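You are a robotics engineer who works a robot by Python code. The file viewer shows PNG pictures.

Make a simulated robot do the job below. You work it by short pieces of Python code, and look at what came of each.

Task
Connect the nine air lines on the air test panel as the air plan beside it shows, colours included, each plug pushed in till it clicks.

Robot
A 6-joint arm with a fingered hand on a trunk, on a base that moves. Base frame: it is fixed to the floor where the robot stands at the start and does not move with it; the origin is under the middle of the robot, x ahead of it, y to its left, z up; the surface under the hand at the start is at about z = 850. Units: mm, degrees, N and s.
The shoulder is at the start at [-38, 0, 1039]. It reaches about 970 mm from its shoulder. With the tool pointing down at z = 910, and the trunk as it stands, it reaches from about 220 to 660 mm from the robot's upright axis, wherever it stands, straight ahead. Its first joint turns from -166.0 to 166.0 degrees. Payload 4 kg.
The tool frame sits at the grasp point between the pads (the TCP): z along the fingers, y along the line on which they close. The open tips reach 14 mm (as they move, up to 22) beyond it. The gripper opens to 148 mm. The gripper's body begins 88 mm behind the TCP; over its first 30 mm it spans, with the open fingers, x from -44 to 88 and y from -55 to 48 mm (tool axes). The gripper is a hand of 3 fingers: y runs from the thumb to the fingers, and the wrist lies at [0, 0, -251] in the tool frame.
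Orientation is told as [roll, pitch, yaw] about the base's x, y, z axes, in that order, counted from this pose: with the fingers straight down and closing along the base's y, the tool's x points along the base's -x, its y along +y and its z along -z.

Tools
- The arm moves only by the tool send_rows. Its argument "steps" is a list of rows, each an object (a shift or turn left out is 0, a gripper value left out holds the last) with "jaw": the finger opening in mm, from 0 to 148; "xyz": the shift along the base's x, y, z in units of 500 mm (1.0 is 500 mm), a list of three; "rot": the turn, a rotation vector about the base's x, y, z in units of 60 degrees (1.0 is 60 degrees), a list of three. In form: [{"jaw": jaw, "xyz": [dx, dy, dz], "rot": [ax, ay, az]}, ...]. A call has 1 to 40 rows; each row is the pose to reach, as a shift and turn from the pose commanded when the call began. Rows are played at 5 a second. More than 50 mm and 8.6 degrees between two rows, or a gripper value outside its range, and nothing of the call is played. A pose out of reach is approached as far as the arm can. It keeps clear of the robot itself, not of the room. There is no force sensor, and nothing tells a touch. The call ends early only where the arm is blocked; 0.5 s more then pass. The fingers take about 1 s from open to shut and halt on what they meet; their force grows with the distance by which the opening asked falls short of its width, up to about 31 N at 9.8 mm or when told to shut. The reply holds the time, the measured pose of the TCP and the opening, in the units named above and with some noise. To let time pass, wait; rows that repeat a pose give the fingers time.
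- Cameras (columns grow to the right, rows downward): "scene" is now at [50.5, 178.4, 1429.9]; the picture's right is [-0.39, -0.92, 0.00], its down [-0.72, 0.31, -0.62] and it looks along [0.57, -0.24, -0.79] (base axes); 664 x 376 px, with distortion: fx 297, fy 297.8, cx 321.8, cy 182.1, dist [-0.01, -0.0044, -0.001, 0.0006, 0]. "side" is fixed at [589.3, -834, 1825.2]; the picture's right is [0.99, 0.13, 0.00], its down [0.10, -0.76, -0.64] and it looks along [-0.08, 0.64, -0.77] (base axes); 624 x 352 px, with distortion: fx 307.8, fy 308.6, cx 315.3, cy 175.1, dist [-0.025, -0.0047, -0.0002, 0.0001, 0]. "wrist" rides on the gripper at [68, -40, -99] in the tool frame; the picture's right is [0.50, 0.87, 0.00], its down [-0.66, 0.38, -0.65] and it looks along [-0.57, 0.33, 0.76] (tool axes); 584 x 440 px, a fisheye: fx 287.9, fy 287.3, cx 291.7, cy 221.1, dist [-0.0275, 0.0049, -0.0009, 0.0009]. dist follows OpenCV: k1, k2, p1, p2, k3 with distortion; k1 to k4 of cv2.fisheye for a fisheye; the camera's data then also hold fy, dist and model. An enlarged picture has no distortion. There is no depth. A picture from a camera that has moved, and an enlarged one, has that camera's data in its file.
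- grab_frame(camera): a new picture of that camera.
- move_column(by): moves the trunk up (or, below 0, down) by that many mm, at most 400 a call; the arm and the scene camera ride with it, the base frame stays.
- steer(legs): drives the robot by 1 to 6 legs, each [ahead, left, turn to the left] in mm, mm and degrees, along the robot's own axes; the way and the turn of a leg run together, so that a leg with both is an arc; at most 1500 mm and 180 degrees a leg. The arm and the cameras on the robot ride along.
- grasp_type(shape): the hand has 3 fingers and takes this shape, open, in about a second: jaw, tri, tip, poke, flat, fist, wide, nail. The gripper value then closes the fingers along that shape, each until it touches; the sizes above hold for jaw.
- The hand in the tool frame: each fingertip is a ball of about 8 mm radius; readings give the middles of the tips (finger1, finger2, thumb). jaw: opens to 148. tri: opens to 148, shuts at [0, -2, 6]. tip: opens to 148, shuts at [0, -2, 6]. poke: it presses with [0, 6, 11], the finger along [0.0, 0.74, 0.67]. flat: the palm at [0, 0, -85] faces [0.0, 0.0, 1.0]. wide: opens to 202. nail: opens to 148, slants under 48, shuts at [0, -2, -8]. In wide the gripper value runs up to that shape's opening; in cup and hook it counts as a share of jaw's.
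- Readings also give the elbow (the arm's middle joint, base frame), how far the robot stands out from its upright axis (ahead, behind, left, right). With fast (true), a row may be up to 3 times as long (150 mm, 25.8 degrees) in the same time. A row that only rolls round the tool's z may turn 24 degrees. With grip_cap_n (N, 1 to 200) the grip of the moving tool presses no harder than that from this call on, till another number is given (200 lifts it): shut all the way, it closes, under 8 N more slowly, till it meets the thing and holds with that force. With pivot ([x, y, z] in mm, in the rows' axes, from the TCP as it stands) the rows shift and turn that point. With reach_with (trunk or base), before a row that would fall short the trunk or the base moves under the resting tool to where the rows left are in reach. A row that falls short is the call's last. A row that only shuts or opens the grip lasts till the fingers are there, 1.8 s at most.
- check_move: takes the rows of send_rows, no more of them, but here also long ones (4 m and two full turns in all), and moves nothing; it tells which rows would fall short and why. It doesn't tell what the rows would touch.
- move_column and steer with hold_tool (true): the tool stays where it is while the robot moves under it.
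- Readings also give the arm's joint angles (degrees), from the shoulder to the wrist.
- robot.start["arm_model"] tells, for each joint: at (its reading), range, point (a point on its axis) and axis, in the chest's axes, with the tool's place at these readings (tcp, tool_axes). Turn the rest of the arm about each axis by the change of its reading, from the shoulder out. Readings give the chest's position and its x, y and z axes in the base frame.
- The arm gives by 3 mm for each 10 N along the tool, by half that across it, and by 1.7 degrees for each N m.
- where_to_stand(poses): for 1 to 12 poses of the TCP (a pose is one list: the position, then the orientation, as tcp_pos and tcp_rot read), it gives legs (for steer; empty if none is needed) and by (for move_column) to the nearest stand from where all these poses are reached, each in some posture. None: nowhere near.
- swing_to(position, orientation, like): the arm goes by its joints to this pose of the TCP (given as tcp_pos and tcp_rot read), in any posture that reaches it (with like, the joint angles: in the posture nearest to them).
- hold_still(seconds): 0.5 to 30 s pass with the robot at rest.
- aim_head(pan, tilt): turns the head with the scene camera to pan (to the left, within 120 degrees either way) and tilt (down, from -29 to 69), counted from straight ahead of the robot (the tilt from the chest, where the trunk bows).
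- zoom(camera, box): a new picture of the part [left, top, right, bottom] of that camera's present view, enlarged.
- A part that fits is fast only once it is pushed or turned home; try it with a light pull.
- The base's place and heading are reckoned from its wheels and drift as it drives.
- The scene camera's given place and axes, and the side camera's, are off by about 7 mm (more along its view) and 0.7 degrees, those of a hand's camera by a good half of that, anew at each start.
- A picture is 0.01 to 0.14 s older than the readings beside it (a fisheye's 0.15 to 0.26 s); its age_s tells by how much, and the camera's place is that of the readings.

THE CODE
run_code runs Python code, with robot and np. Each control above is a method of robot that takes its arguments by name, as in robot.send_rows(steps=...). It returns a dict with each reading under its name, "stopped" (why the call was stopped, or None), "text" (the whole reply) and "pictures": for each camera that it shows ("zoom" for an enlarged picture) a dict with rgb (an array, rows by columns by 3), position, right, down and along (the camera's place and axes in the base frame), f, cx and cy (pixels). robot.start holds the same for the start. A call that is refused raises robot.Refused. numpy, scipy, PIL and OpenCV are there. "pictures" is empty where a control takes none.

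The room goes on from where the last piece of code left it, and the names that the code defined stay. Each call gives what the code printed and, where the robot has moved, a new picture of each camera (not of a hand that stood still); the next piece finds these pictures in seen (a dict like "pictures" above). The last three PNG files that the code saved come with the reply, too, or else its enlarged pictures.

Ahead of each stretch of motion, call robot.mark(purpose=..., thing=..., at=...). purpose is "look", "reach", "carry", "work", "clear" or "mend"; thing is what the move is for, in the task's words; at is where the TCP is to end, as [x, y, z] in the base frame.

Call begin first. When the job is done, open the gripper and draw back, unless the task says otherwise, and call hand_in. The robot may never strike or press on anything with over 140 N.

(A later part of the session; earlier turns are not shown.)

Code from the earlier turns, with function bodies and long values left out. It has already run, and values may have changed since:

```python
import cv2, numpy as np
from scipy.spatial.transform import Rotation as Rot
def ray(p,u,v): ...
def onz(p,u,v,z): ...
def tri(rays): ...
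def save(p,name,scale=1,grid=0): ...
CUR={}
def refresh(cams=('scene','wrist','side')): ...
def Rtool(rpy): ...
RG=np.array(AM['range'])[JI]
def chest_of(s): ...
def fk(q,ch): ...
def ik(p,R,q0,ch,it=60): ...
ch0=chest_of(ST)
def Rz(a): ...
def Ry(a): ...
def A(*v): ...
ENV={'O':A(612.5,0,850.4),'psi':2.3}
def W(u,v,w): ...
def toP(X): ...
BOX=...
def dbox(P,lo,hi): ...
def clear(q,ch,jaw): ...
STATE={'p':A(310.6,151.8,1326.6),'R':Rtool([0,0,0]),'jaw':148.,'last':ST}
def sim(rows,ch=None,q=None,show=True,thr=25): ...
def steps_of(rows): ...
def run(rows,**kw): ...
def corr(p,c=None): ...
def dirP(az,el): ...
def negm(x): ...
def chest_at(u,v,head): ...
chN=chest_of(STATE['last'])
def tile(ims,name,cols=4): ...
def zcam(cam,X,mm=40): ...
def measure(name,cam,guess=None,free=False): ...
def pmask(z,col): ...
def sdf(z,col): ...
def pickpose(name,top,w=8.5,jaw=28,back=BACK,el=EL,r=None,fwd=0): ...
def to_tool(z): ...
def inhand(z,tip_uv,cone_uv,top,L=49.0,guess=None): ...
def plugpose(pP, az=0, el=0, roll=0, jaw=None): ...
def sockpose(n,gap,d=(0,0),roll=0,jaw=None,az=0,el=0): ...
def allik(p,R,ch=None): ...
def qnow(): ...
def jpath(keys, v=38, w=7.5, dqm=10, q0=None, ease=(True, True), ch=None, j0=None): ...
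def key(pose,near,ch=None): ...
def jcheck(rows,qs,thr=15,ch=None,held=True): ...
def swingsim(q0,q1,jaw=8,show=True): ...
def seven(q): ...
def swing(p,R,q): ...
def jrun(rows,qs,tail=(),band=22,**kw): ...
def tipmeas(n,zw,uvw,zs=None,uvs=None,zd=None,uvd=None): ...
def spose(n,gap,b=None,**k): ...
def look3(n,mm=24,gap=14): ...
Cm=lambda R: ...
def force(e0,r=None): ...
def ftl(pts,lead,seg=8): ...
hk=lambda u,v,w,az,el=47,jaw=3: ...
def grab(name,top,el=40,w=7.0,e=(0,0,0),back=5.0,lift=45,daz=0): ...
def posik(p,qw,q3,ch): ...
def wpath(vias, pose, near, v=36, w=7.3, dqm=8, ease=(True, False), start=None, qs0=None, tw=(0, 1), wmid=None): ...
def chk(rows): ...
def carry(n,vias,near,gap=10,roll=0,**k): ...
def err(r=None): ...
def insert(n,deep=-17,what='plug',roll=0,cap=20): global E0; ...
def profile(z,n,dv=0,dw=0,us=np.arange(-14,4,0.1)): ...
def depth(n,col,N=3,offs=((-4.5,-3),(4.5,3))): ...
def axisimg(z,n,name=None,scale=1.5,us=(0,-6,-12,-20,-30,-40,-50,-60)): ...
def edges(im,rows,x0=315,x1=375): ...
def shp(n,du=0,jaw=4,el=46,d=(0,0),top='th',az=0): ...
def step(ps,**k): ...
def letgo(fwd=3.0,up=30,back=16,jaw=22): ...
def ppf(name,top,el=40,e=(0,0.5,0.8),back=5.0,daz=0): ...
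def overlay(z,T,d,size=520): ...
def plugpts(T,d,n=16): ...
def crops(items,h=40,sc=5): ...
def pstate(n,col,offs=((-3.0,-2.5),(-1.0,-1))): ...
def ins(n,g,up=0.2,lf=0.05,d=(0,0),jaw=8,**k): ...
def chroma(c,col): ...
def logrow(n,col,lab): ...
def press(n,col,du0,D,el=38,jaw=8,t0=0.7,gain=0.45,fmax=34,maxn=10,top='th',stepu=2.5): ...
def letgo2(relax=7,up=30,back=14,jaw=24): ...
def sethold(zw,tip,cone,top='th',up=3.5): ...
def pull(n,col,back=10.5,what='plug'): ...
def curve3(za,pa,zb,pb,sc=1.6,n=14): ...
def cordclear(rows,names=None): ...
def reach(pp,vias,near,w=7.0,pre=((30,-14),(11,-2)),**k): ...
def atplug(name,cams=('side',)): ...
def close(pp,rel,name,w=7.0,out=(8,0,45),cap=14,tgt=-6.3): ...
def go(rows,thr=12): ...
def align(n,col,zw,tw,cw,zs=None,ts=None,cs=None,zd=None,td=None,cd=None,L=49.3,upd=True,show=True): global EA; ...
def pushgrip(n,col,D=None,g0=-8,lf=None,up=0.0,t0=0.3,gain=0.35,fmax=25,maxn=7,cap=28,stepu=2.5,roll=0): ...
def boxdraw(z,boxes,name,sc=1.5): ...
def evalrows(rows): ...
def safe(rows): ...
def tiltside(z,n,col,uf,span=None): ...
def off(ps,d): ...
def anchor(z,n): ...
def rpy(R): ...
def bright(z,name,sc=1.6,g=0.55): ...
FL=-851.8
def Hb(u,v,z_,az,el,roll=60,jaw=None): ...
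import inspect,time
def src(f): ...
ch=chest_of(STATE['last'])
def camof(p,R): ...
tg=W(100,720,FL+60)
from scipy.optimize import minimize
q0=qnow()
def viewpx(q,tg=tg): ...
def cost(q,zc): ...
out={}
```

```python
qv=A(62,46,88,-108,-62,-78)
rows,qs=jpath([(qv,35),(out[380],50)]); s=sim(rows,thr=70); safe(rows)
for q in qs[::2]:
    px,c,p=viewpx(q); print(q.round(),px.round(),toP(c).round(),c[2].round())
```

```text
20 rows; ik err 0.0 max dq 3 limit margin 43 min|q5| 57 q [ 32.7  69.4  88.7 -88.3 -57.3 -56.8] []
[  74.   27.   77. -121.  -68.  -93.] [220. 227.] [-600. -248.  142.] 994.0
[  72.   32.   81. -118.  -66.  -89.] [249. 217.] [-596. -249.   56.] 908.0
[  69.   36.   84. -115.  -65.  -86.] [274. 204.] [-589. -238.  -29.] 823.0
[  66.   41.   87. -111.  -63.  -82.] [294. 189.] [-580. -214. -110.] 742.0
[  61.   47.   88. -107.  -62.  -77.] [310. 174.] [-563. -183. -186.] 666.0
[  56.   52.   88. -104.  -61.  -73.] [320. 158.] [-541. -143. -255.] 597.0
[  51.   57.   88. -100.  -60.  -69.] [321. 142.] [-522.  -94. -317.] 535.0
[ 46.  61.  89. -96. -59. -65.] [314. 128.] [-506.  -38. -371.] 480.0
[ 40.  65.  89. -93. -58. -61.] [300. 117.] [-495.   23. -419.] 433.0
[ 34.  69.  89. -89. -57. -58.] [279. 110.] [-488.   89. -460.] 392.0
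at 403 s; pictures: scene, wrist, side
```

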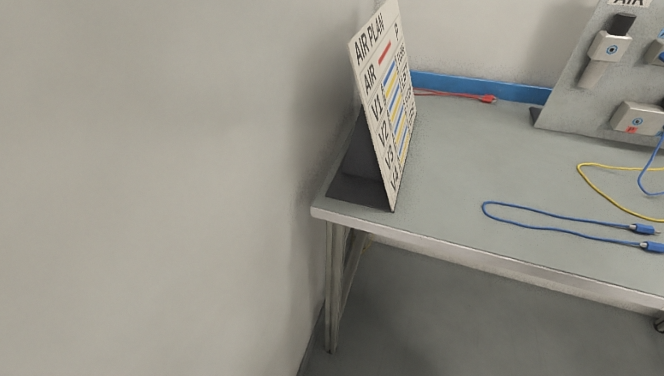

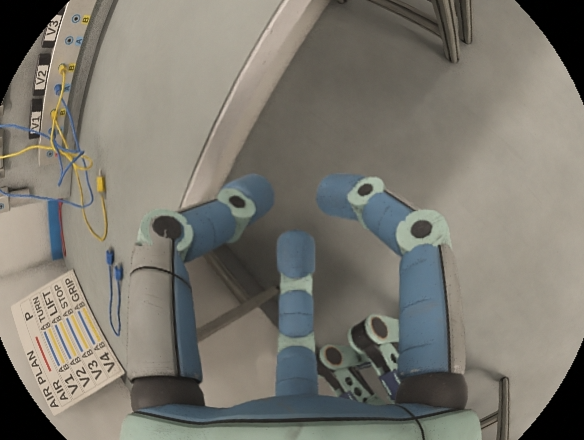

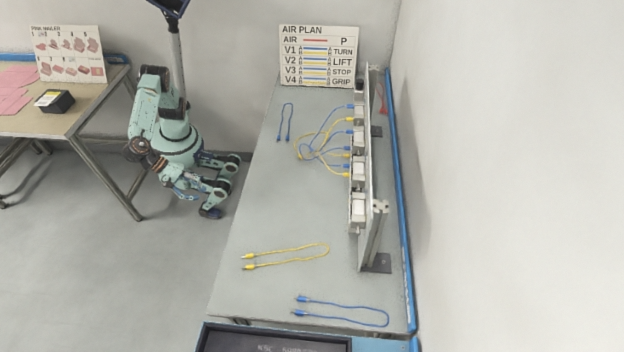

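```python
robot.mark(purpose='look',thing='fallen yellow air line',at=rows[-1][0].tolist())
run(rows[:12]); refresh(('wrist',)); refresh(('wrist',)); S1=dict(full=corr(CUR['wrist'],'wrist')); S1['z']=zcam('wrist',W(90,715,FL+90),190); S1['z2']=zcam('wrist',W(-100,700,FL+120),400)
run(rows[12:]); time.sleep(0.3); refresh(('wrist',)); refresh(('wrist',)); S2=dict(full=corr(CUR['wrist'],'wrist')); S2['z']=zcam('wrist',W(90,715,FL+90),170); S2['z2']=zcam('wrist',W(-100,700,FL+120),400)
bright(S1['z'],'a.png'); bright(S2['z'],'b.png'); bright(S2['z2'],'c.png')
```

```text
t 405.9 stopped None tcp [158.6, -39.0, 537.9] [-17.2, -44.8, 53.9] err [ 1.6 -1.7  0.1] [-0.2 -0.  -0.1] open 38.5
t 407.9 stopped None tcp [195.2, 190.1, 379.7] [22.3, -46.8, 19.9] err [ 0.6  0.4 -0.5] [-0.2 -0.2 -0.3] open 48.3
at 408 s; pictures: scene, wrist, side, a.png, b.png, c.png
```

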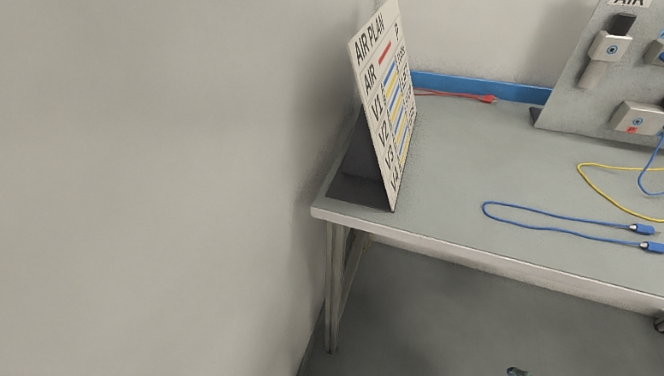

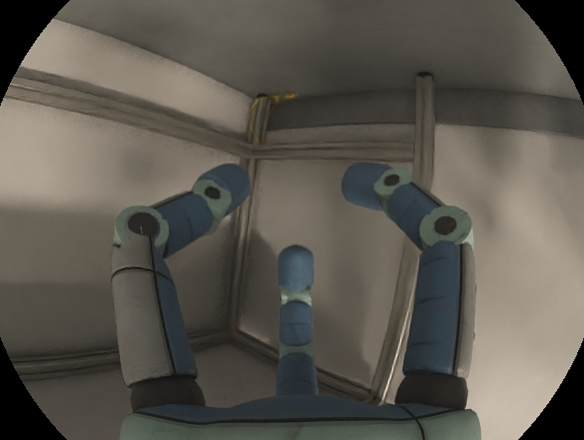

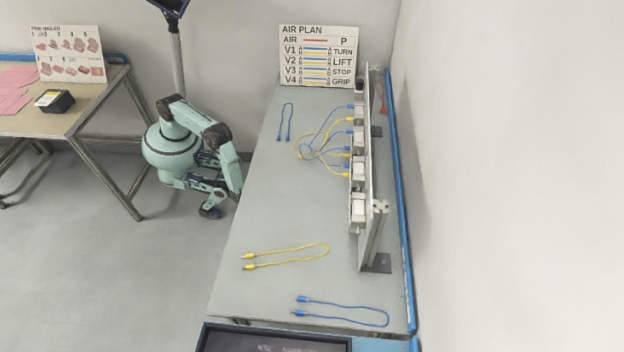

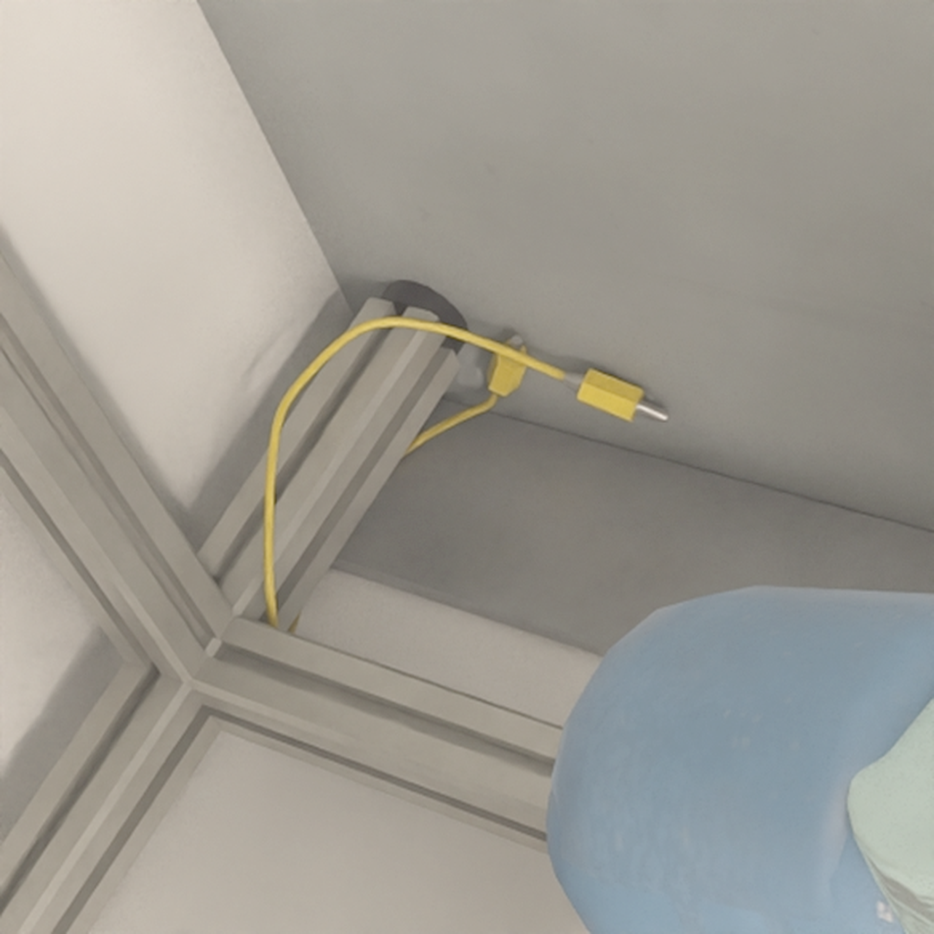

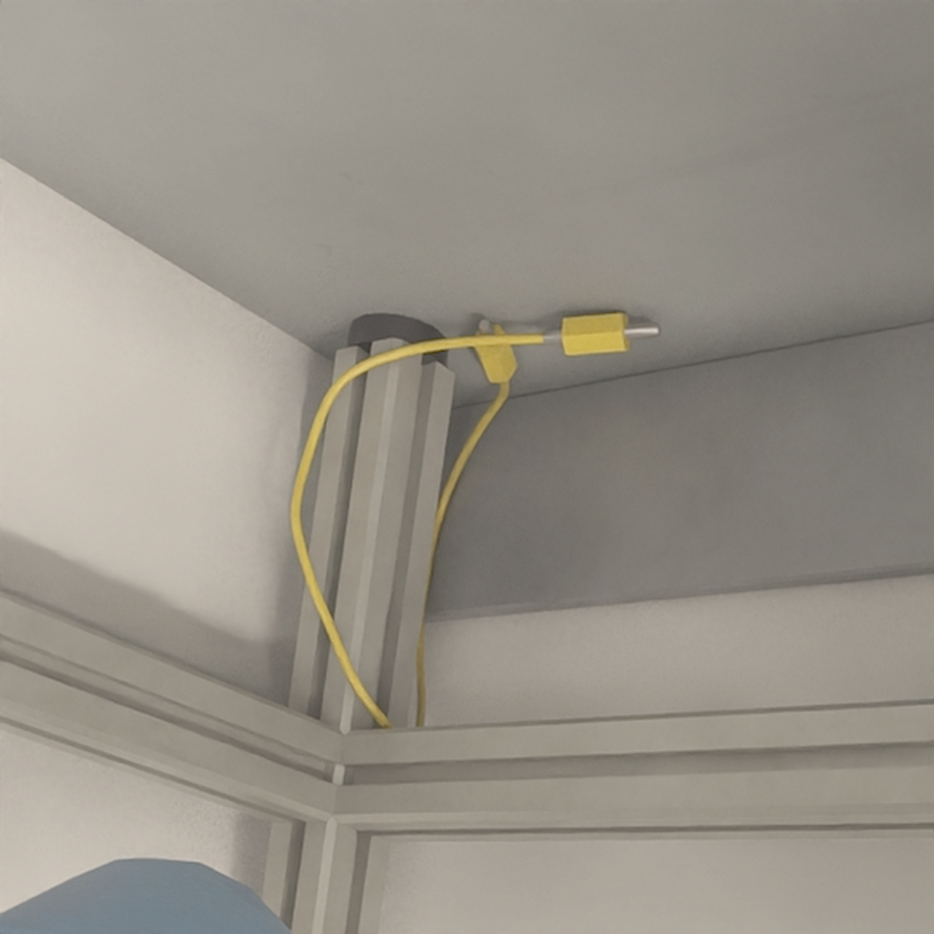

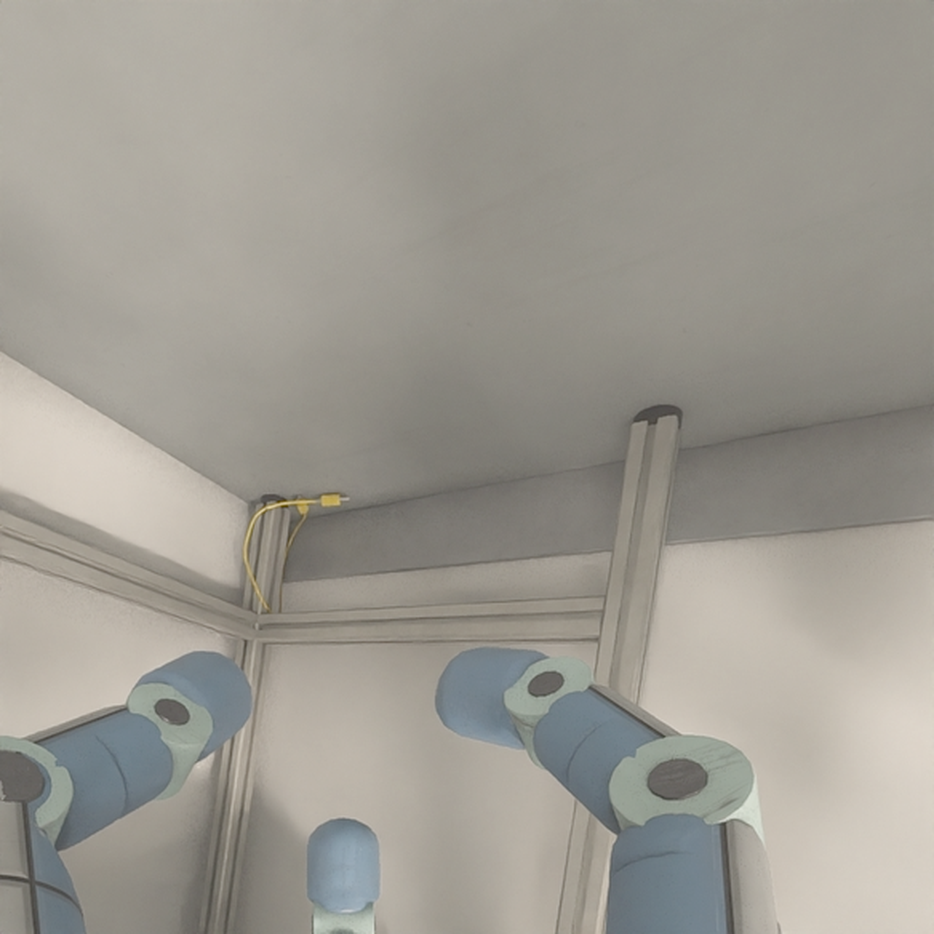

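```python
def t2(a,b,sc=1.6,za=None,zb=None):
    za=za or S1['z']; zb=zb or S2['z']
    X,e=tri([ray(za,(a[0]+.5)/sc-.5,(a[1]+.5)/sc-.5),ray(zb,(b[0]+.5)/sc-.5,(b[1]+.5)/sc-.5)])[:2]; p=toP(X); return (p-A(0,0,FL)).round(),np.round(e,1)
print('tip1',t2((667,416),(659,330))); print('hex1',t2((610,395),(594,334))); print('cone1',t2((565,377),(543,339)))
print('cone2',t2((494,400),(505,385))); print('tip2',t2((516,340),(486,322)))
print('stretcher corner low',t2((233,617),(343,733))); print('stretcher corner top',t2((192,681),(335,816)))
def fl(z,uv,h=7,sc=1.6): return (toP(onz(z,(uv[0]+.5)/sc-.5,(uv[1]+.5)/sc-.5,h))-A(0,0,FL)).round()
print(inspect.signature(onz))
for nm,uv,h in[('tip1',(659,330),7),('hex1',(594,334),7),('foot',(397,330),8),('base',(700,362),0),('base',(930,321),0),('back',(100,220),0),('back',(320,353),0)]: print(nm,fl(S2['z'],uv,h))
for nm,uv,h in[('tip1',(667,416),7),('hex1',(610,395),7),('base',(700,467),0),('base',(930,532),0),('back',(220,45),0),('back',(340,290),0)]: print(nm,fl(S1['z'],uv,h))
print('front foot',fl(S2['z2'],(658,417),8))
c3=curve3(S1['z'],[(565,377),(500,350),(440,328),(390,322),(350,335),(305,378),(280,415),(271,480),(270,550),(274,620)],S2['z'],[(543,339),(480,341),(420,349),(370,363),(335,390),(308,450),(296,515),(312,585),(345,660),(385,722)])
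print((c3-A(0,0,FL))[::6].round())
```

```text
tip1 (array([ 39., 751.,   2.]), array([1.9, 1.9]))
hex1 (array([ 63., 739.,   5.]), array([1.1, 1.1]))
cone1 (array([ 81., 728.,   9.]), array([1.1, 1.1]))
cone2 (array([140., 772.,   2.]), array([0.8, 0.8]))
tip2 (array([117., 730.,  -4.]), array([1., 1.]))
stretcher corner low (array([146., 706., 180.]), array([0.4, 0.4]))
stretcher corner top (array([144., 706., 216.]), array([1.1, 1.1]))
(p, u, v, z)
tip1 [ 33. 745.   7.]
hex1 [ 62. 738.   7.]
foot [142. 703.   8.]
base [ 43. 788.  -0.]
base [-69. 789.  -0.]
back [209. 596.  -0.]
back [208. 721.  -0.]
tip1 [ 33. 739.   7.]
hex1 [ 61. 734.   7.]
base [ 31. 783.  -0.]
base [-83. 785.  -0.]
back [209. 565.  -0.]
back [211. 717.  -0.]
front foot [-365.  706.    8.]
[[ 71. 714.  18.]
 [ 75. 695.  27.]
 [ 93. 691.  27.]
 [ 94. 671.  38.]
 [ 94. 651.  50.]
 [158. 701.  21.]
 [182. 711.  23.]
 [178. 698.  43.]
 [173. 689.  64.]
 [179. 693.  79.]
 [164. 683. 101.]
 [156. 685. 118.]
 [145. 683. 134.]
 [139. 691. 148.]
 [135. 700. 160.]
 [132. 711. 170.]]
at 408 s; pictures: none, as the robot has not moved
```

```python
S2['zp']=zcam('wrist',W(95,725,FL+15),85); S2['zl']=zcam('wrist',W(-345,715,FL+120),190); S2['zs']=zcam('wrist',W(130,705,FL+170),90)
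def up(z,name,sc=1.6):
    a=(255*(z['rgb']/255.)**0.6).astype(np.uint8); save(a,name,sc)
up(S2['zp'],'a.png'); up(S2['zl'],'b.png')
zb=zcam('scene',W(-189,690,130),260); save(zb,'c.png',1.6); print(zb['rgb'].shape, S2['zp']['rgb'].shape)
```

```text
(377, 664, 3) (584, 584, 3)
at 408 s; pictures: a.png, b.png, c.png
```

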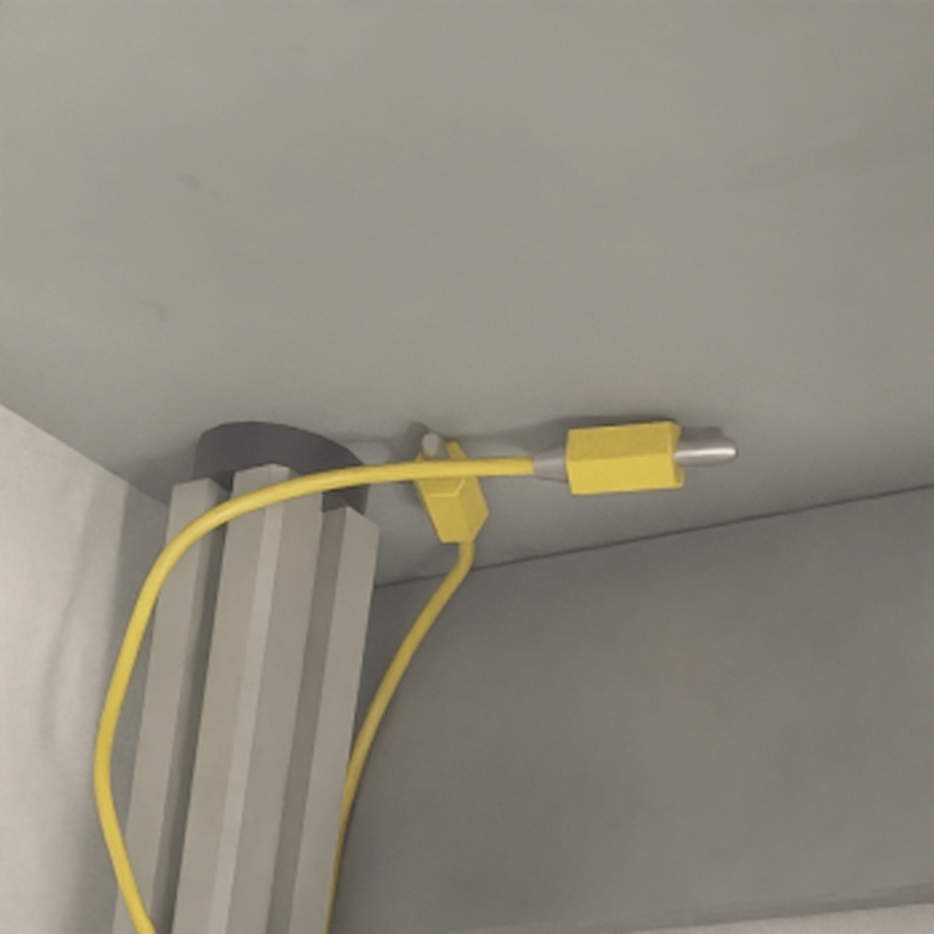

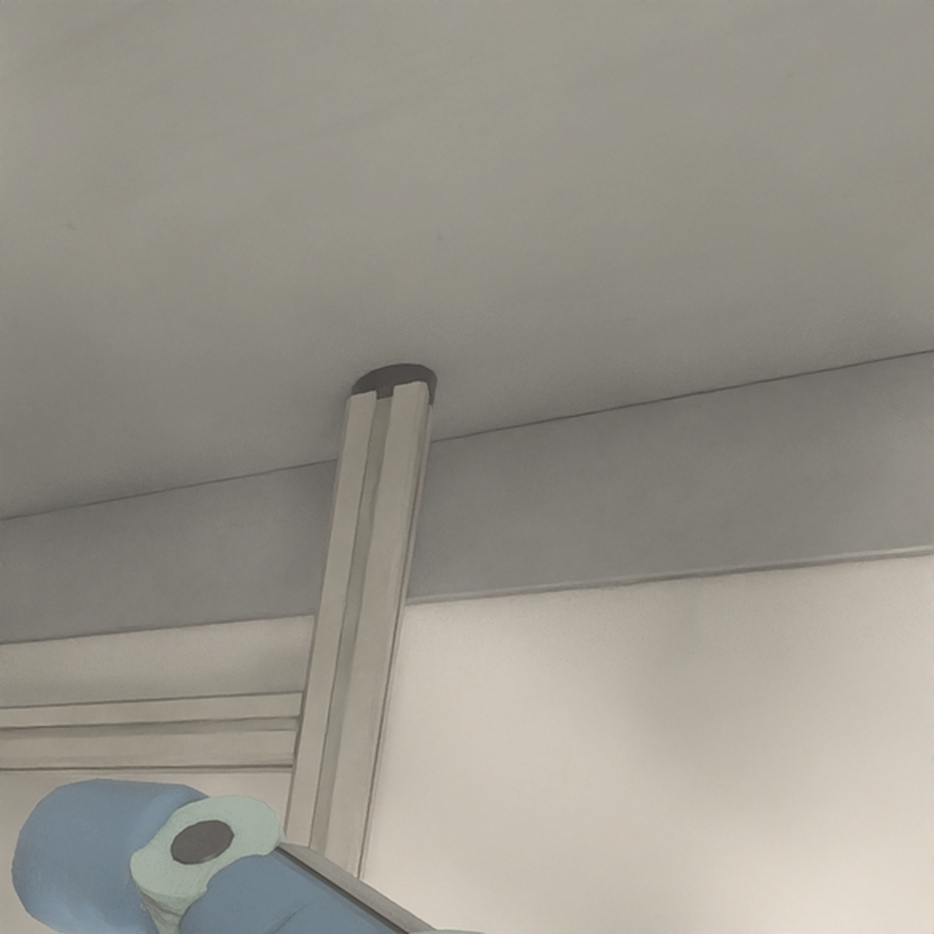

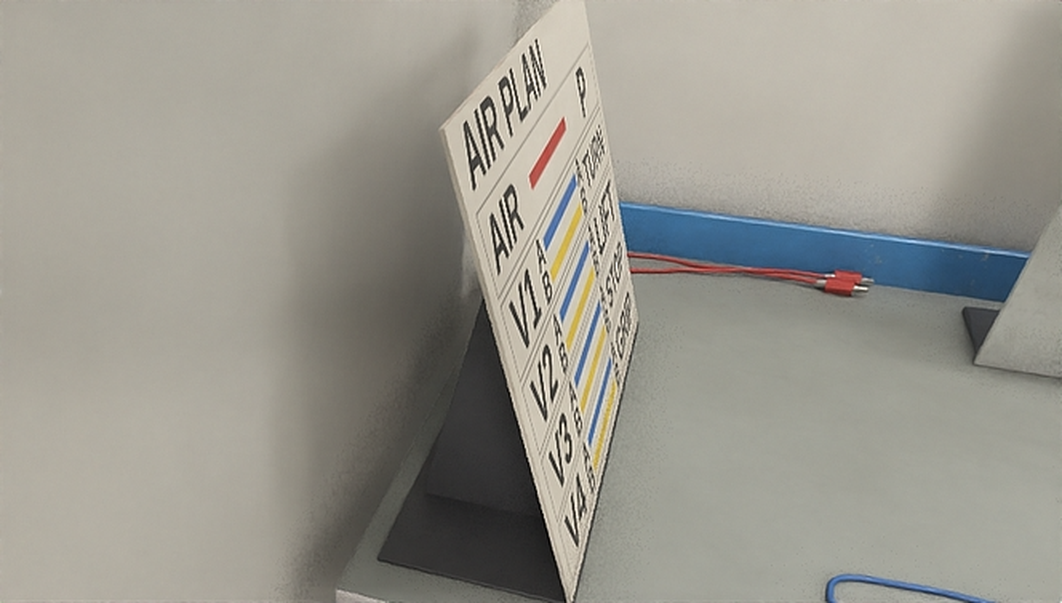

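```python
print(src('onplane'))
z=S2['zp']
for nm,uv,h in[('tip1',(737,450),7),('hexfront',(680,454),7),('hexrear',(567,461),7),('cone',(533,466),7),('tip2',(430,441),7),('leg corner z12',(272,465),12),('leg corner z15',(272,465),15),('leg rear right',(174,485),13),('leg front left',(377,523),13),('foot',(262,422),0),('basebd',(600,547),0),('basebd',(930,486),0),('back',(100,465),0)]: print(nm,fl(z,uv,h))
z=S2['zl']
for nm,uv,h in[('legF a',(348,396),13),('legF b',(428,381),13),('legF c',(433,403),13),('foot',(400,364),0),('basebd',(700,393),0),('basebd',(100,502),0)]: print(nm,fl(z,uv,h))
def onv(z,uv,v,sc=1.6):
    o,d=ray(z,(uv[0]+.5)/sc-.5,(uv[1]+.5)/sc-.5); o=toP(o); d=Rz(-ENV['psi'])@d; return (o+d*(v-o[1])/d[1]-A(0,0,FL)).round()
def onu(z,uv,u,sc=1.6):
    o,d=ray(z,(uv[0]+.5)/sc-.5,(uv[1]+.5)/sc-.5); o=toP(o); d=Rz(-ENV['psi'])@d; return (o+d*(u-o[0])/d[0]-A(0,0,FL)).round()
for v in(700,706):
    print(v,'stretcher front end',onv(z,(302,692),v),onv(z,(295,752),v),onv(z,(293,768),v),'rear',onv(S2['z'],(343,733),v),onv(S2['z'],(335,816),v),onv(S2['z'],(900,703),v))
print('baseboard top',onv(z,(700,572),786))
for nm,uv in[('base near rear',(378,559)),('gusset rear foot',(427,492)),('gusset foot',(535,516)),('front near',(570,600)),('front far',(640,325))]:
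    print(nm,(toP(onz(zb,uv[0]/1.6,uv[1]/1.6,851.8+3))).round())
print('top near',onu(zb,(442,126),-389)+A(0,0,FL),'gusset edge',onu(zb,(483,300),-310)+A(0,0,FL))
```

```text
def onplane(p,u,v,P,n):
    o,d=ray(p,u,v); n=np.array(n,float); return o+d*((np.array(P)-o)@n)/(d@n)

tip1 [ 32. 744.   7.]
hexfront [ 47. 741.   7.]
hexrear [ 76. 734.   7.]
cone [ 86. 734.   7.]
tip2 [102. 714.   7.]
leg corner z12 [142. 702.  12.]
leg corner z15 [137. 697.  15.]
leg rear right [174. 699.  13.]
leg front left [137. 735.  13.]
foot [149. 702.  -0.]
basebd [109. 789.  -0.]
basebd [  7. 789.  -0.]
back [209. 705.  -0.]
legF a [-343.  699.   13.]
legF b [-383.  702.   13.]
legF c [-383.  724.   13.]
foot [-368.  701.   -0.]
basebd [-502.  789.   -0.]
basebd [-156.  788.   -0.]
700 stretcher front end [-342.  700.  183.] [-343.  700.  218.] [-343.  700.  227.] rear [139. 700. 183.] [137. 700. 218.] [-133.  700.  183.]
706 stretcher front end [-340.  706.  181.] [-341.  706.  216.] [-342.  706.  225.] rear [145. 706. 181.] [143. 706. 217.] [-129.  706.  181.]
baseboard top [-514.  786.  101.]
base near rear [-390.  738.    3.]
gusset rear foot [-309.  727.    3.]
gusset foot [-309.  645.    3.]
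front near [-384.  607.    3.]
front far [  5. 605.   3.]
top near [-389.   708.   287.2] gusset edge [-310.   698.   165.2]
at 408 s; pictures: none, as the robot has not moved
```

```python
BOX['legFL']=([-383,699,FL],[-342,740,-30]); BOX['legRL']=([138,699,FL],[178,740,-30]); BOX['stretch']=([-342,699,FL+181],[138,740,FL+221]); BOX['stretchR']=([138,-560,FL+181],[178,699,FL+221])
BOX['skirt']=([-1500,787,FL],[209,800,FL+101]); BOX['wall']=([209,-1500,FL],[300,900,1500]); BOX['wallL']=([-1500,796,FL],[300,900,1500])
print(STATE['last']['text']); print([(j['range']) for j in robot.start['arm_model']['joints']] if 'joints' in robot.start['arm_model'] else robot.start['arm_model'].keys())
ch=chest_of(STATE['last']); sh=ch[0]+ch[1]@A(30,0,0)
def cm(poses):
    t=robot.check_move(steps=steps_of(poses))['text']; return t[:420].split('\nfingertips')[0]
for q2 in(114,116,118):
    best=None
    for q3 in range(30,70):
        for q5 in(-8,0,8):
            p,R,pts,_=fk(A(0,q2,q3,0,q5,0),ch)
            if best is None or p[2]<best[0]: best=(p[2],q3,q5,(p-sh).round(),(pts[4]-sh).round(),pts[4][2])
    print(q2,best)
for zt in(20,12,6,0):
    p=A(sh[0]+285,sh[1],zt); print(zt,cm([(A(sh[0]+400,sh[1]-60,200),Rtool([0,-45,0]),50.),(p,Rtool([0,0,0]),50.)]))
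```

```text
t: 407.9
tcp_pos: [195.2, 190.1, 379.7]
tcp_rot: [22.3, -46.8, 19.9]
opening: 48.3
shape: jaw
fingertips: [[28.3, 17.2, 6.2], [-27.8, 17.3, 5.6], [0.0, -33.2, 5.9]]
joint angles: [32.8, 69.2, 0.0, 89.1, -87.8, -57.3, -57.5]
elbow: [10.3, 129.5, 868.4]
joints allow a turn about the tool's z of: [230.0, -110.0]
trunk travel left (down, up): [0.0, 317.0]
robot x, y, heading: [-303.4, 322.6, 0.6]
stands out: [529.0, 307.0, 366.0, 352.0]
chest position: [-342.9, 324.0, 857.3]
chest axes: [[0.9703, 0.008, -0.242], [-0.0082, 1.0, 0.0], [0.2419, 0.002, 0.9703]]
head pan, tilt: [22.1, 41.9]
dict_keys(['at', 'range', 'point', 'axis', 'slides', 'tcp', 'tool_axes'])
114 (np.float64(-8.731928950571671), 59, -8, array([ 271.,    2., -859.]), array([ 267.,    2., -608.]), np.float64(241.89491289015268))
116 (np.float64(-18.05128724091105), 57, -8, array([ 262.,    2., -868.]), array([ 258.,    2., -617.]), np.float64(232.57555459981336))
118 (np.float64(-27.041910993905844), 55, -8, array([ 253.,    2., -877.]), array([ 248.,    2., -626.]), np.float64(223.58493084681857))
20 would fall short: row 1, 2 (row 1: the arm would meet the robot's body; short by 14.0 mm and 2.0 degrees; no clear posture reaches the last pose from here; with reach_with the robot looks for a place from which the rows are in reach)
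12 would fall short: row 1, 2 (row 1: the arm would meet the robot's body; short by 14.0 mm and 2.0 degrees; no clear posture reaches the last pose from here; with reach_with the robot looks for a place from which the rows are in reach)
6 would fall short: row 1, 2 (row 1: the arm would meet the robot's body; short by 14.0 mm and 2.0 degrees; no clear posture reaches the last pose from here; with reach_with the robot looks for a place from which the rows are in reach)
0 would fall short: row 1, 2 (row 1: the arm would meet the robot's body; short by 14.0 mm and 2.0 degrees; no clear posture reaches the last pose from here; with reach_with the robot looks for a place from which the rows are in reach)
at 408 s; pictures: scene, wrist, side
```

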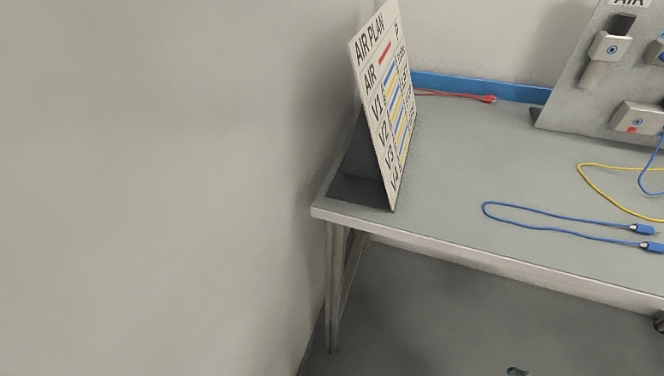

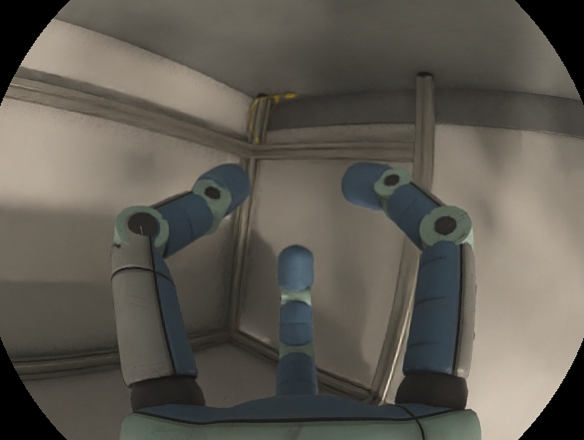

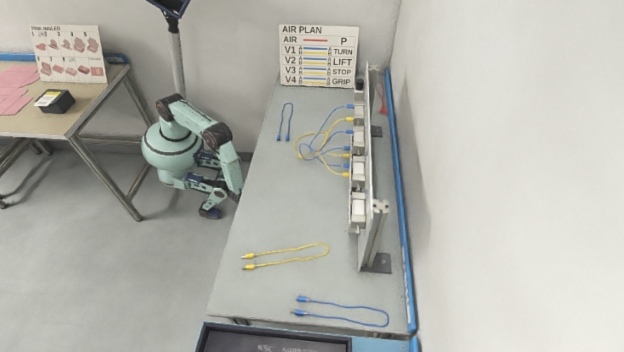

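```python
def probe(qt,via=None,jaw=20.):
    q0=qnow(); Q=[q0]+([] if via is None else list(via))+[np.array(qt,float)]; qs=[]
    for a,b in zip(Q[:-1],Q[1:]): qs+=[a+(b-a)*s for s in np.linspace(0,1,6)[1:]]
    t=robot.check_move(steps=steps_of([fk(q,ch)[:2]+(jaw,) for q in qs]))['text']; return t.startswith('every row'),t.split('\nfingertips')[0][:200]
t0=time.time()
for q1 in(0,20,-20,45,-45,90):
    line=[]
    for q2 in(100,106,110,114,117):
        okq=[]
        for q3 in(20,30,40,50,60,70):
            ok,t=probe(A(q1,q2,q3,-10,-50,-57),via=[A(q1,80,60,-10,-55,-57)])
            if ok: okq.append(q3)
            else: last=t
        line.append((q2,okq))
    print(q1,line)
print(last,time.time()-t0)
```

```text
0 [(100, [20, 30, 40, 50, 60, 70]), (106, [20, 30, 40, 50, 60, 70]), (110, [20, 30, 40, 50, 60, 70]), (114, [20, 30, 40, 50]), (117, [20, 30, 40, 50])]
20 [(100, [20, 30, 40, 50, 60, 70]), (106, [20, 30, 40, 50, 60, 70]), (110, [20, 30, 40, 50, 60]), (114, [20, 30, 40, 50, 60]), (117, [20, 30, 40, 50])]
-20 [(100, [20, 30, 40, 50, 60, 70]), (106, [20, 30, 40, 50, 60, 70]), (110, [20, 30, 40, 50, 60]), (114, [20, 30, 40, 50, 60]), (117, [20, 30, 40, 50])]
45 [(100, [20, 30, 40, 50, 60, 70]), (106, [20, 30, 40, 50, 60, 70]), (110, [20, 30, 40, 50, 60, 70]), (114, [20, 30, 40, 50, 60, 70]), (117, [20, 30, 40, 50, 60])]
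-45 [(100, [20, 30, 40, 50, 60, 70]), (106, [20, 30, 40, 50, 60, 70]), (110, [20, 30, 40, 50, 60, 70]), (114, [20, 30, 40, 50, 60, 70]), (117, [20, 30, 40, 50, 60, 70])]
90 [(100, [20, 30, 40, 50, 60, 70]), (106, [20, 30, 40, 50, 60, 70]), (110, [20, 30, 40, 50, 60, 70]), (114, [20, 30, 40, 50, 60, 70]), (117, [20, 30, 40, 50, 60, 70])]
would fall short: row 10 (row 10: the arm would meet the robot's body; short by 14.0 mm and 1.0 degrees; no clear posture reaches the last pose from here; it does with the base -100.0 mm ahead and 0.0 49.55076599121094
at 408 s; pictures: scene, wrist, side
```

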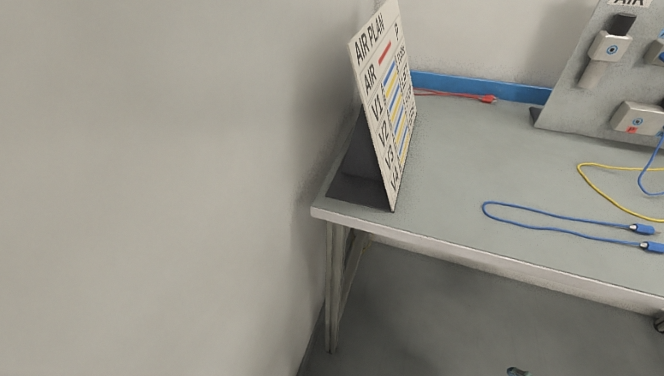

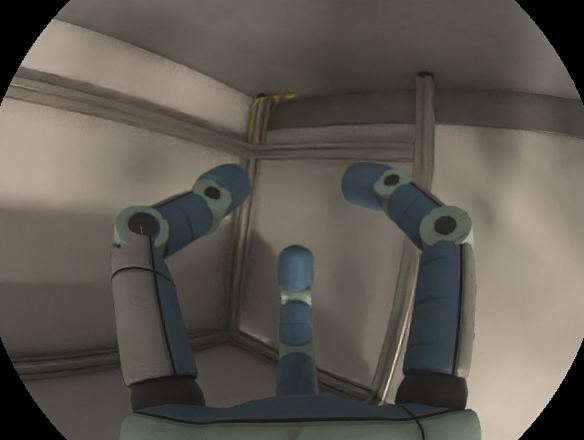

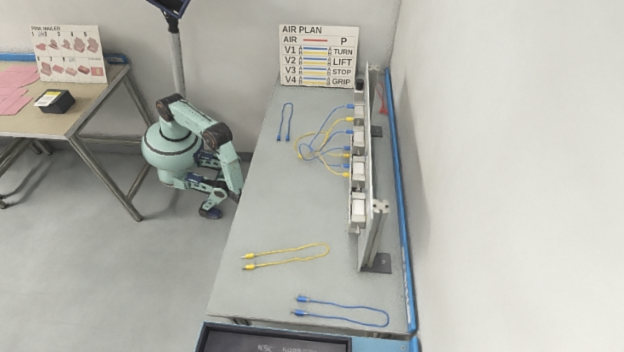

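```python
best=max((np.linalg.norm(fk(A(0,100,q3,0,q5,0),ch)[0]-sh),q3,q5) for q3 in range(2,30) for q5 in(-4,0,4)); print(best)
p,R,pts,axs=fk(A(0,110,best[1],0,0,0),ch); print((pts-sh).round(),(p-sh).round())
B0=A(*STATE['last']['robot x, y, heading']); chLow=(Rz(-B0[2])@(ch[0]-A(B0[0],B0[1],0)),Rz(-B0[2])@ch[1]); print(chLow)
def chestLow(u,v,head):
    Q=Rz(ENV['psi']+head); b=W(u,v,0); b[2]=0; return b+Q@chLow[0],Q@chLow[1]
# board model (frame: x back, y width, z up, origin front bottom edge centre)
sn,cs=np.sin(np.radians(20)),np.cos(np.radians(20))
ys=np.linspace(-200,200,41)
BP=np.array([[t*sn,y,t*cs] for t in np.linspace(0,304,20) for y in ys]+[[x,y,z_] for x in np.linspace(0,132,9) for y in ys for z_ in(0,4)])
dP=A(-sn,0,-cs); nB=A(cs,0,-sn)   # down the plate, back normal
def grip(depth=78,sag=6.5,psi=0,y0=0):
    # tool pose in the board frame
    p=A(304*sn,y0,304*cs)+dP*depth+nB*4.7
    zt=dP*np.cos(np.radians(sag))+nB*np.sin(np.radians(sag)); yt=nB*np.cos(np.radians(sag))-dP*np.sin(np.radians(sag))
    R=np.stack([np.cross(yt,zt),yt,zt],1); return p,Rot.from_rotvec(nB*np.radians(psi)).as_matrix()@R
def rakeB(u,v,z_,az,sig,rho):
    # board pose with its far left corner at (u,v,z above floor)
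    d=dirP(az,sig); left=Rz(ENV['psi']+az)@A(0,1,0); n=np.cross(d,left); Q=Rot.from_rotvec(d*np.radians(-rho)).as_matrix(); left=Q@left; n=Q@n
    RB=np.stack([d,left,n],1)@np.stack([dP,A(0,1,0),np.cross(dP,A(0,1,0))],1).T
    return W(u,v,FL+z_)-RB@A(0,200,0),RB
def toolB(B,g): return B[0]+B[1]@g[0],B[1]@g[1]
def bclear(B):
    Pp=toP(B[0]+BP@B[1].T); return {k:round(dbox(Pp,*b).min()) for k,b in BOX.items() if dbox(Pp,*b).min()<60}
print(np.cross(dP,A(0,1,0)),nB)
g=grip()
for az,sig,rho in[(0,32,8),(5,32,8),(5,34,8),(10,34,8),(5,30,10),(10,30,10),(5,34,0)]:
    B=rakeB(92,765,2,az,sig,rho); p,R=toolB(B,g); wr=p-R[:,2]*251
    print((az,sig,rho),'tcp',(toP(p)-A(0,0,FL)).round(),'wrist',(toP(wr)-A(0,0,FL)).round(),'right corner',(toP(B[0]+B[1]@A(0,-200,0))-A(0,0,FL)).round(),bclear(B))
    for st in[(-600,400,15),(-640,400,15)]:
        c2=chestLow(*st); q,e=ik(p,R,A(0,110,50,0,-55,90),c2); cl=clear(q,c2,10); print('    ',st,q.round(),round(e,1),sorted([(round(d),k) for k,d in cl.items()])[:3])
```

```text
(np.float64(974.587562237402), 11, -4)
[[ -41.   -0. -163.]
 [   0.    0.   -0.]
 [ 289.    2. -241.]
 [ 394.    3. -292.]
 [ 560.    5. -458.]
 [ 610.    5. -508.]] [ 737.    6. -636.]
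(array([-39.5,   1.8, 857.3]), array([[ 1. ,  0. ,  0.2],
       [-0. ,  1. , -0. ],
       [-0.2,  0. ,  1. ]]))
[ 0.9  0.  -0.3] [ 0.9  0.  -0.3]
(0, 32, 8) tcp [-82. 568. 149.] wrist [-309.  564.  258.] right corner [122. 369.  49.] {'wallL': 14, 'floor': 2, 'legRL': 13, 'stretch': 10, 'stretchR': 3, 'skirt': 9}
     (-600, 400, 15) [-10. 112.  50.  25. -62. -12.] 0.0 [(55, ('upper', 'table')), (57, ('cam', 'stretch')), (83, ('finger', 'stretch'))]
     (-640, 400, 15) [ -8. 115.  39.  25. -54. -15.] 0.0 [(57, ('cam', 'stretch')), (83, ('finger', 'stretch')), (85, ('drum', 'legFL'))]
(5, 32, 8) tcp [-65. 553. 149.] wrist [-290.  529.  258.] right corner [156. 373.  49.] {'wall': 28, 'wallL': 11, 'floor': 2, 'legRL': 7, 'stretch': 13, 'stretchR': 3, 'skirt': 7}
     (-600, 400, 15) [ -5. 112.  49.  15. -60. -10.] 0.0 [(52, ('upper', 'table')), (81, ('cam', 'stretch')), (100, ('finger', 'stretch'))]
     (-640, 400, 15) [ -4. 115.  38.  15. -52. -12.] 0.0 [(81, ('cam', 'stretch')), (91, ('upper', 'table')), (100, ('finger', 'stretch'))]
(5, 34, 8) tcp [-59. 554. 155.] wrist [-281.  530.  271.] right corner [158. 373.  48.] {'wall': 22, 'wallL': 11, 'floor': 2, 'legRL': 3, 'stretch': 4, 'stretchR': 7, 'skirt': 7}
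     (-600, 400, 15) [ -5. 109.  53.  15. -59. -10.] 0.0 [(45, ('upper', 'table')), (78, ('cam', 'stretch')), (100, ('finger', 'stretch'))]
     (-640, 400, 15) [ -4. 112.  42.  15. -51. -12.] 0.0 [(78, ('cam', 'stretch')), (80, ('upper', 'table')), (100, ('finger', 'stretch'))]
(10, 34, 8) tcp [-40. 541. 155.] wrist [-259.  499.  271.] right corner [191. 380.  48.] {'wall': -10, 'wallL': 9, 'floor': 2, 'legRL': -2, 'stretch': 7, 'stretchR': 20, 'skirt': 5}
     (-600, 400, 15) [ -1. 110.  50.   5. -56.  -8.] 0.0 [(44, ('upper', 'table')), (101, ('cam', 'stretch')), (115, ('finger', 'stretch'))]
     (-640, 400, 15) [  0. 113.  38.   4. -47.  -9.] 0.0 [(83, ('upper', 'table')), (101, ('cam', 'stretch')), (115, ('finger', 'stretch'))]
(5, 30, 10) tcp [-66. 554. 149.] wrist [-295.  529.  250.] right corner [161. 376.  62.] {'wall': 28, 'wallL': 8, 'floor': 2, 'legRL': 10, 'stretch': 20, 'stretchR': -6, 'skirt': 4}
     (-600, 400, 15) [ -5. 114.  47.  15. -62. -12.] 0.0 [(57, ('upper', 'table')), (84, ('cam', 'stretch')), (99, ('finger', 'stretch'))]
     (-640, 400, 15) [ -4. 117.  35.  15. -53. -14.] 0.0 [(84, ('cam', 'stretch')), (97, ('upper', 'table')), (99, ('finger', 'stretch'))]
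(10, 30, 10) tcp [-47. 541. 149.] wrist [-273.  496.  250.] right corner [195. 383.  62.] {'wall': -4, 'wallL': 6, 'floor': 2, 'legRL': 5, 'stretch': 24, 'stretchR': 7, 'skirt': 3}
     (-600, 400, 15) [ -1. 114.  44.   5. -59. -10.] 0.0 [(56, ('upper', 'table')), (107, ('cam', 'stretch')), (115, ('finger', 'stretch'))]
     (-640, 400, 15) [  0. 118.  29.   4. -49. -11.] 17.4 [(97, ('upper', 'table')), (101, ('cam', 'stretch')), (112, ('finger', 'stretch'))]
(5, 34, 0) tcp [-75. 550. 132.] wrist [-296.  530.  248.] right corner [127. 367.   2.] {'wall': 50, 'wallL': 28, 'floor': 2, 'legRL': 8, 'stretch': 9, 'stretchR': 50, 'skirt': 20}
     (-600, 400, 15) [ -6. 114.  46.  17. -58.  -3.] 0.0 [(58, ('upper', 'table')), (78, ('cam', 'stretch')), (104, ('finger', 'floor'))]
     (-640, 400, 15) [ -4. 118.  34.  17. -49.  -6.] 0.0 [(78, ('cam', 'stretch')), (98, ('upper', 'table')), (104, ('finger', 'floor'))]
at 408 s; pictures: none, as the robot has not moved
```

```python
refresh(('side',))
zr=zcam('side',A(-250,300,350),560); save(zr,'a.png',1.6); print(zr['rgb'].shape)
zh=zcam('side',A(-250,500,1200),450); save(zh,'b.png',1.6)
print(toP(A(B0[0],B0[1],0)),B0[2]-ENV['psi'])
```

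```text
(350, 624, 3)
[-902.9  364.7 -851.8] -2.2603504658137936
at 408 s; pictures: a.png, b.png
```

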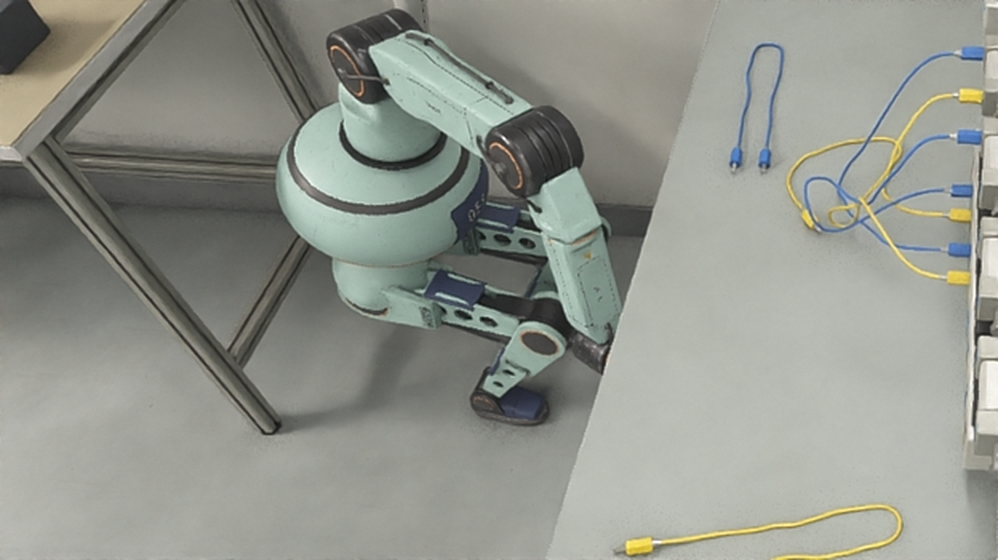

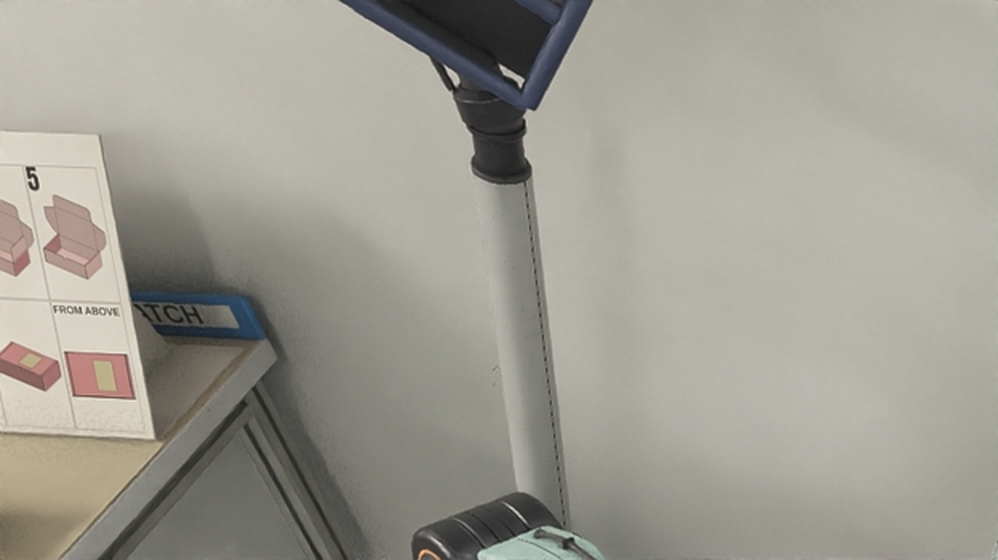

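```python
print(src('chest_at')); print(chN[0],ch0[1])
zs=zcam('side',W(-189,660,140),260); save(zs,'a.png',1.6)
def restB(u=-189,v=606,yaw=90,tip=0,lift=0):
    return W(u,v,lift),Rz(ENV['psi']+yaw)@Ry(-tip)
B=restB(); print(toP(B[0]+B[1]@A(104,0,286)), toP(restB(tip=9)[0]+restB(tip=9)[1]@A(104,0,286)))
pg,Rg2=toolB(restB(tip=9),grip()); print(toP(pg),Rz(-ENV['psi'])@Rg2[:,2],Rz(-ENV['psi'])@Rg2[:,1])
for st in[(-560,390,8),(-520,390,8),(-600,390,8)]:
    c2=chest_at(*st); print(st,toP(c2[0]+c2[1]@A(30,0,0)).round())
    for p in(W(-189,706,335),W(-189,698,217),pg,pg+A(0,0,80)):
        q,e=ik(p,Rg2,A(-35,20,70,0,90,-40),c2); cl=clear(q,c2,70); print('   ',q.round(),round(e,1),sorted([(round(d),k) for k,d in cl.items() if k[1]!='board'])[:3])
```

```text
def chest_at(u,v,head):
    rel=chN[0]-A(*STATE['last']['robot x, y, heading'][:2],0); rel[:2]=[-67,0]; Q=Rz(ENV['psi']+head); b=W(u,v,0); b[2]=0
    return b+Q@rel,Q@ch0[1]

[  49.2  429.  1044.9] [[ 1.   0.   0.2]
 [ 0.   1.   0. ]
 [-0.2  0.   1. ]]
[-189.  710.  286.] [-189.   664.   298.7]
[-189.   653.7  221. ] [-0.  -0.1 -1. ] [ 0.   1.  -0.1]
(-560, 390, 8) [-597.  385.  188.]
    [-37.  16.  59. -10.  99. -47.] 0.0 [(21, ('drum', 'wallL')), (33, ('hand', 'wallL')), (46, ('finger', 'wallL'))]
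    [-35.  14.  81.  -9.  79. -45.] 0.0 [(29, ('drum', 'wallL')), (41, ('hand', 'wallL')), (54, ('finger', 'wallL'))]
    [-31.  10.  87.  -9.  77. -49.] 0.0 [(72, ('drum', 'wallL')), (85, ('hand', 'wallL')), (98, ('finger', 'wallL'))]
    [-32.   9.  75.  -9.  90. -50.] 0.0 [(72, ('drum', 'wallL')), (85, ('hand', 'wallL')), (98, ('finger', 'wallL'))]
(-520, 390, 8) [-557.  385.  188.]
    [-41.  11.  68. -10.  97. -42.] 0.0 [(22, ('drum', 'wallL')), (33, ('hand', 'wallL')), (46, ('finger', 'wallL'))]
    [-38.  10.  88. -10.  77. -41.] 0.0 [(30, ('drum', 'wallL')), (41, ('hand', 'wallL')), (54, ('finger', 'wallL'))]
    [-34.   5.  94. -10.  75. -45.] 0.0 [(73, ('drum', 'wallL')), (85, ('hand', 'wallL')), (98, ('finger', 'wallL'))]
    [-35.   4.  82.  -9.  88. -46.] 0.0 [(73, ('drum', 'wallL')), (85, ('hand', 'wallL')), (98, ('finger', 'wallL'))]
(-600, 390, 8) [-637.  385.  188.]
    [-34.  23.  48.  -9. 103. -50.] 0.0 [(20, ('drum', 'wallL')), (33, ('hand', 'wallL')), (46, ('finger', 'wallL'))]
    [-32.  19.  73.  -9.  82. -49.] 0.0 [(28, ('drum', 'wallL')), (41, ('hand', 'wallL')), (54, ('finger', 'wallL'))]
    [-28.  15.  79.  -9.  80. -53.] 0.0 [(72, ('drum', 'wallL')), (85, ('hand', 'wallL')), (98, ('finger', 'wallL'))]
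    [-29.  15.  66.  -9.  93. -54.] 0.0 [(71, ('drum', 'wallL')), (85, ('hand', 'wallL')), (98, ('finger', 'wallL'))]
at 408 s; pictures: a.png
```

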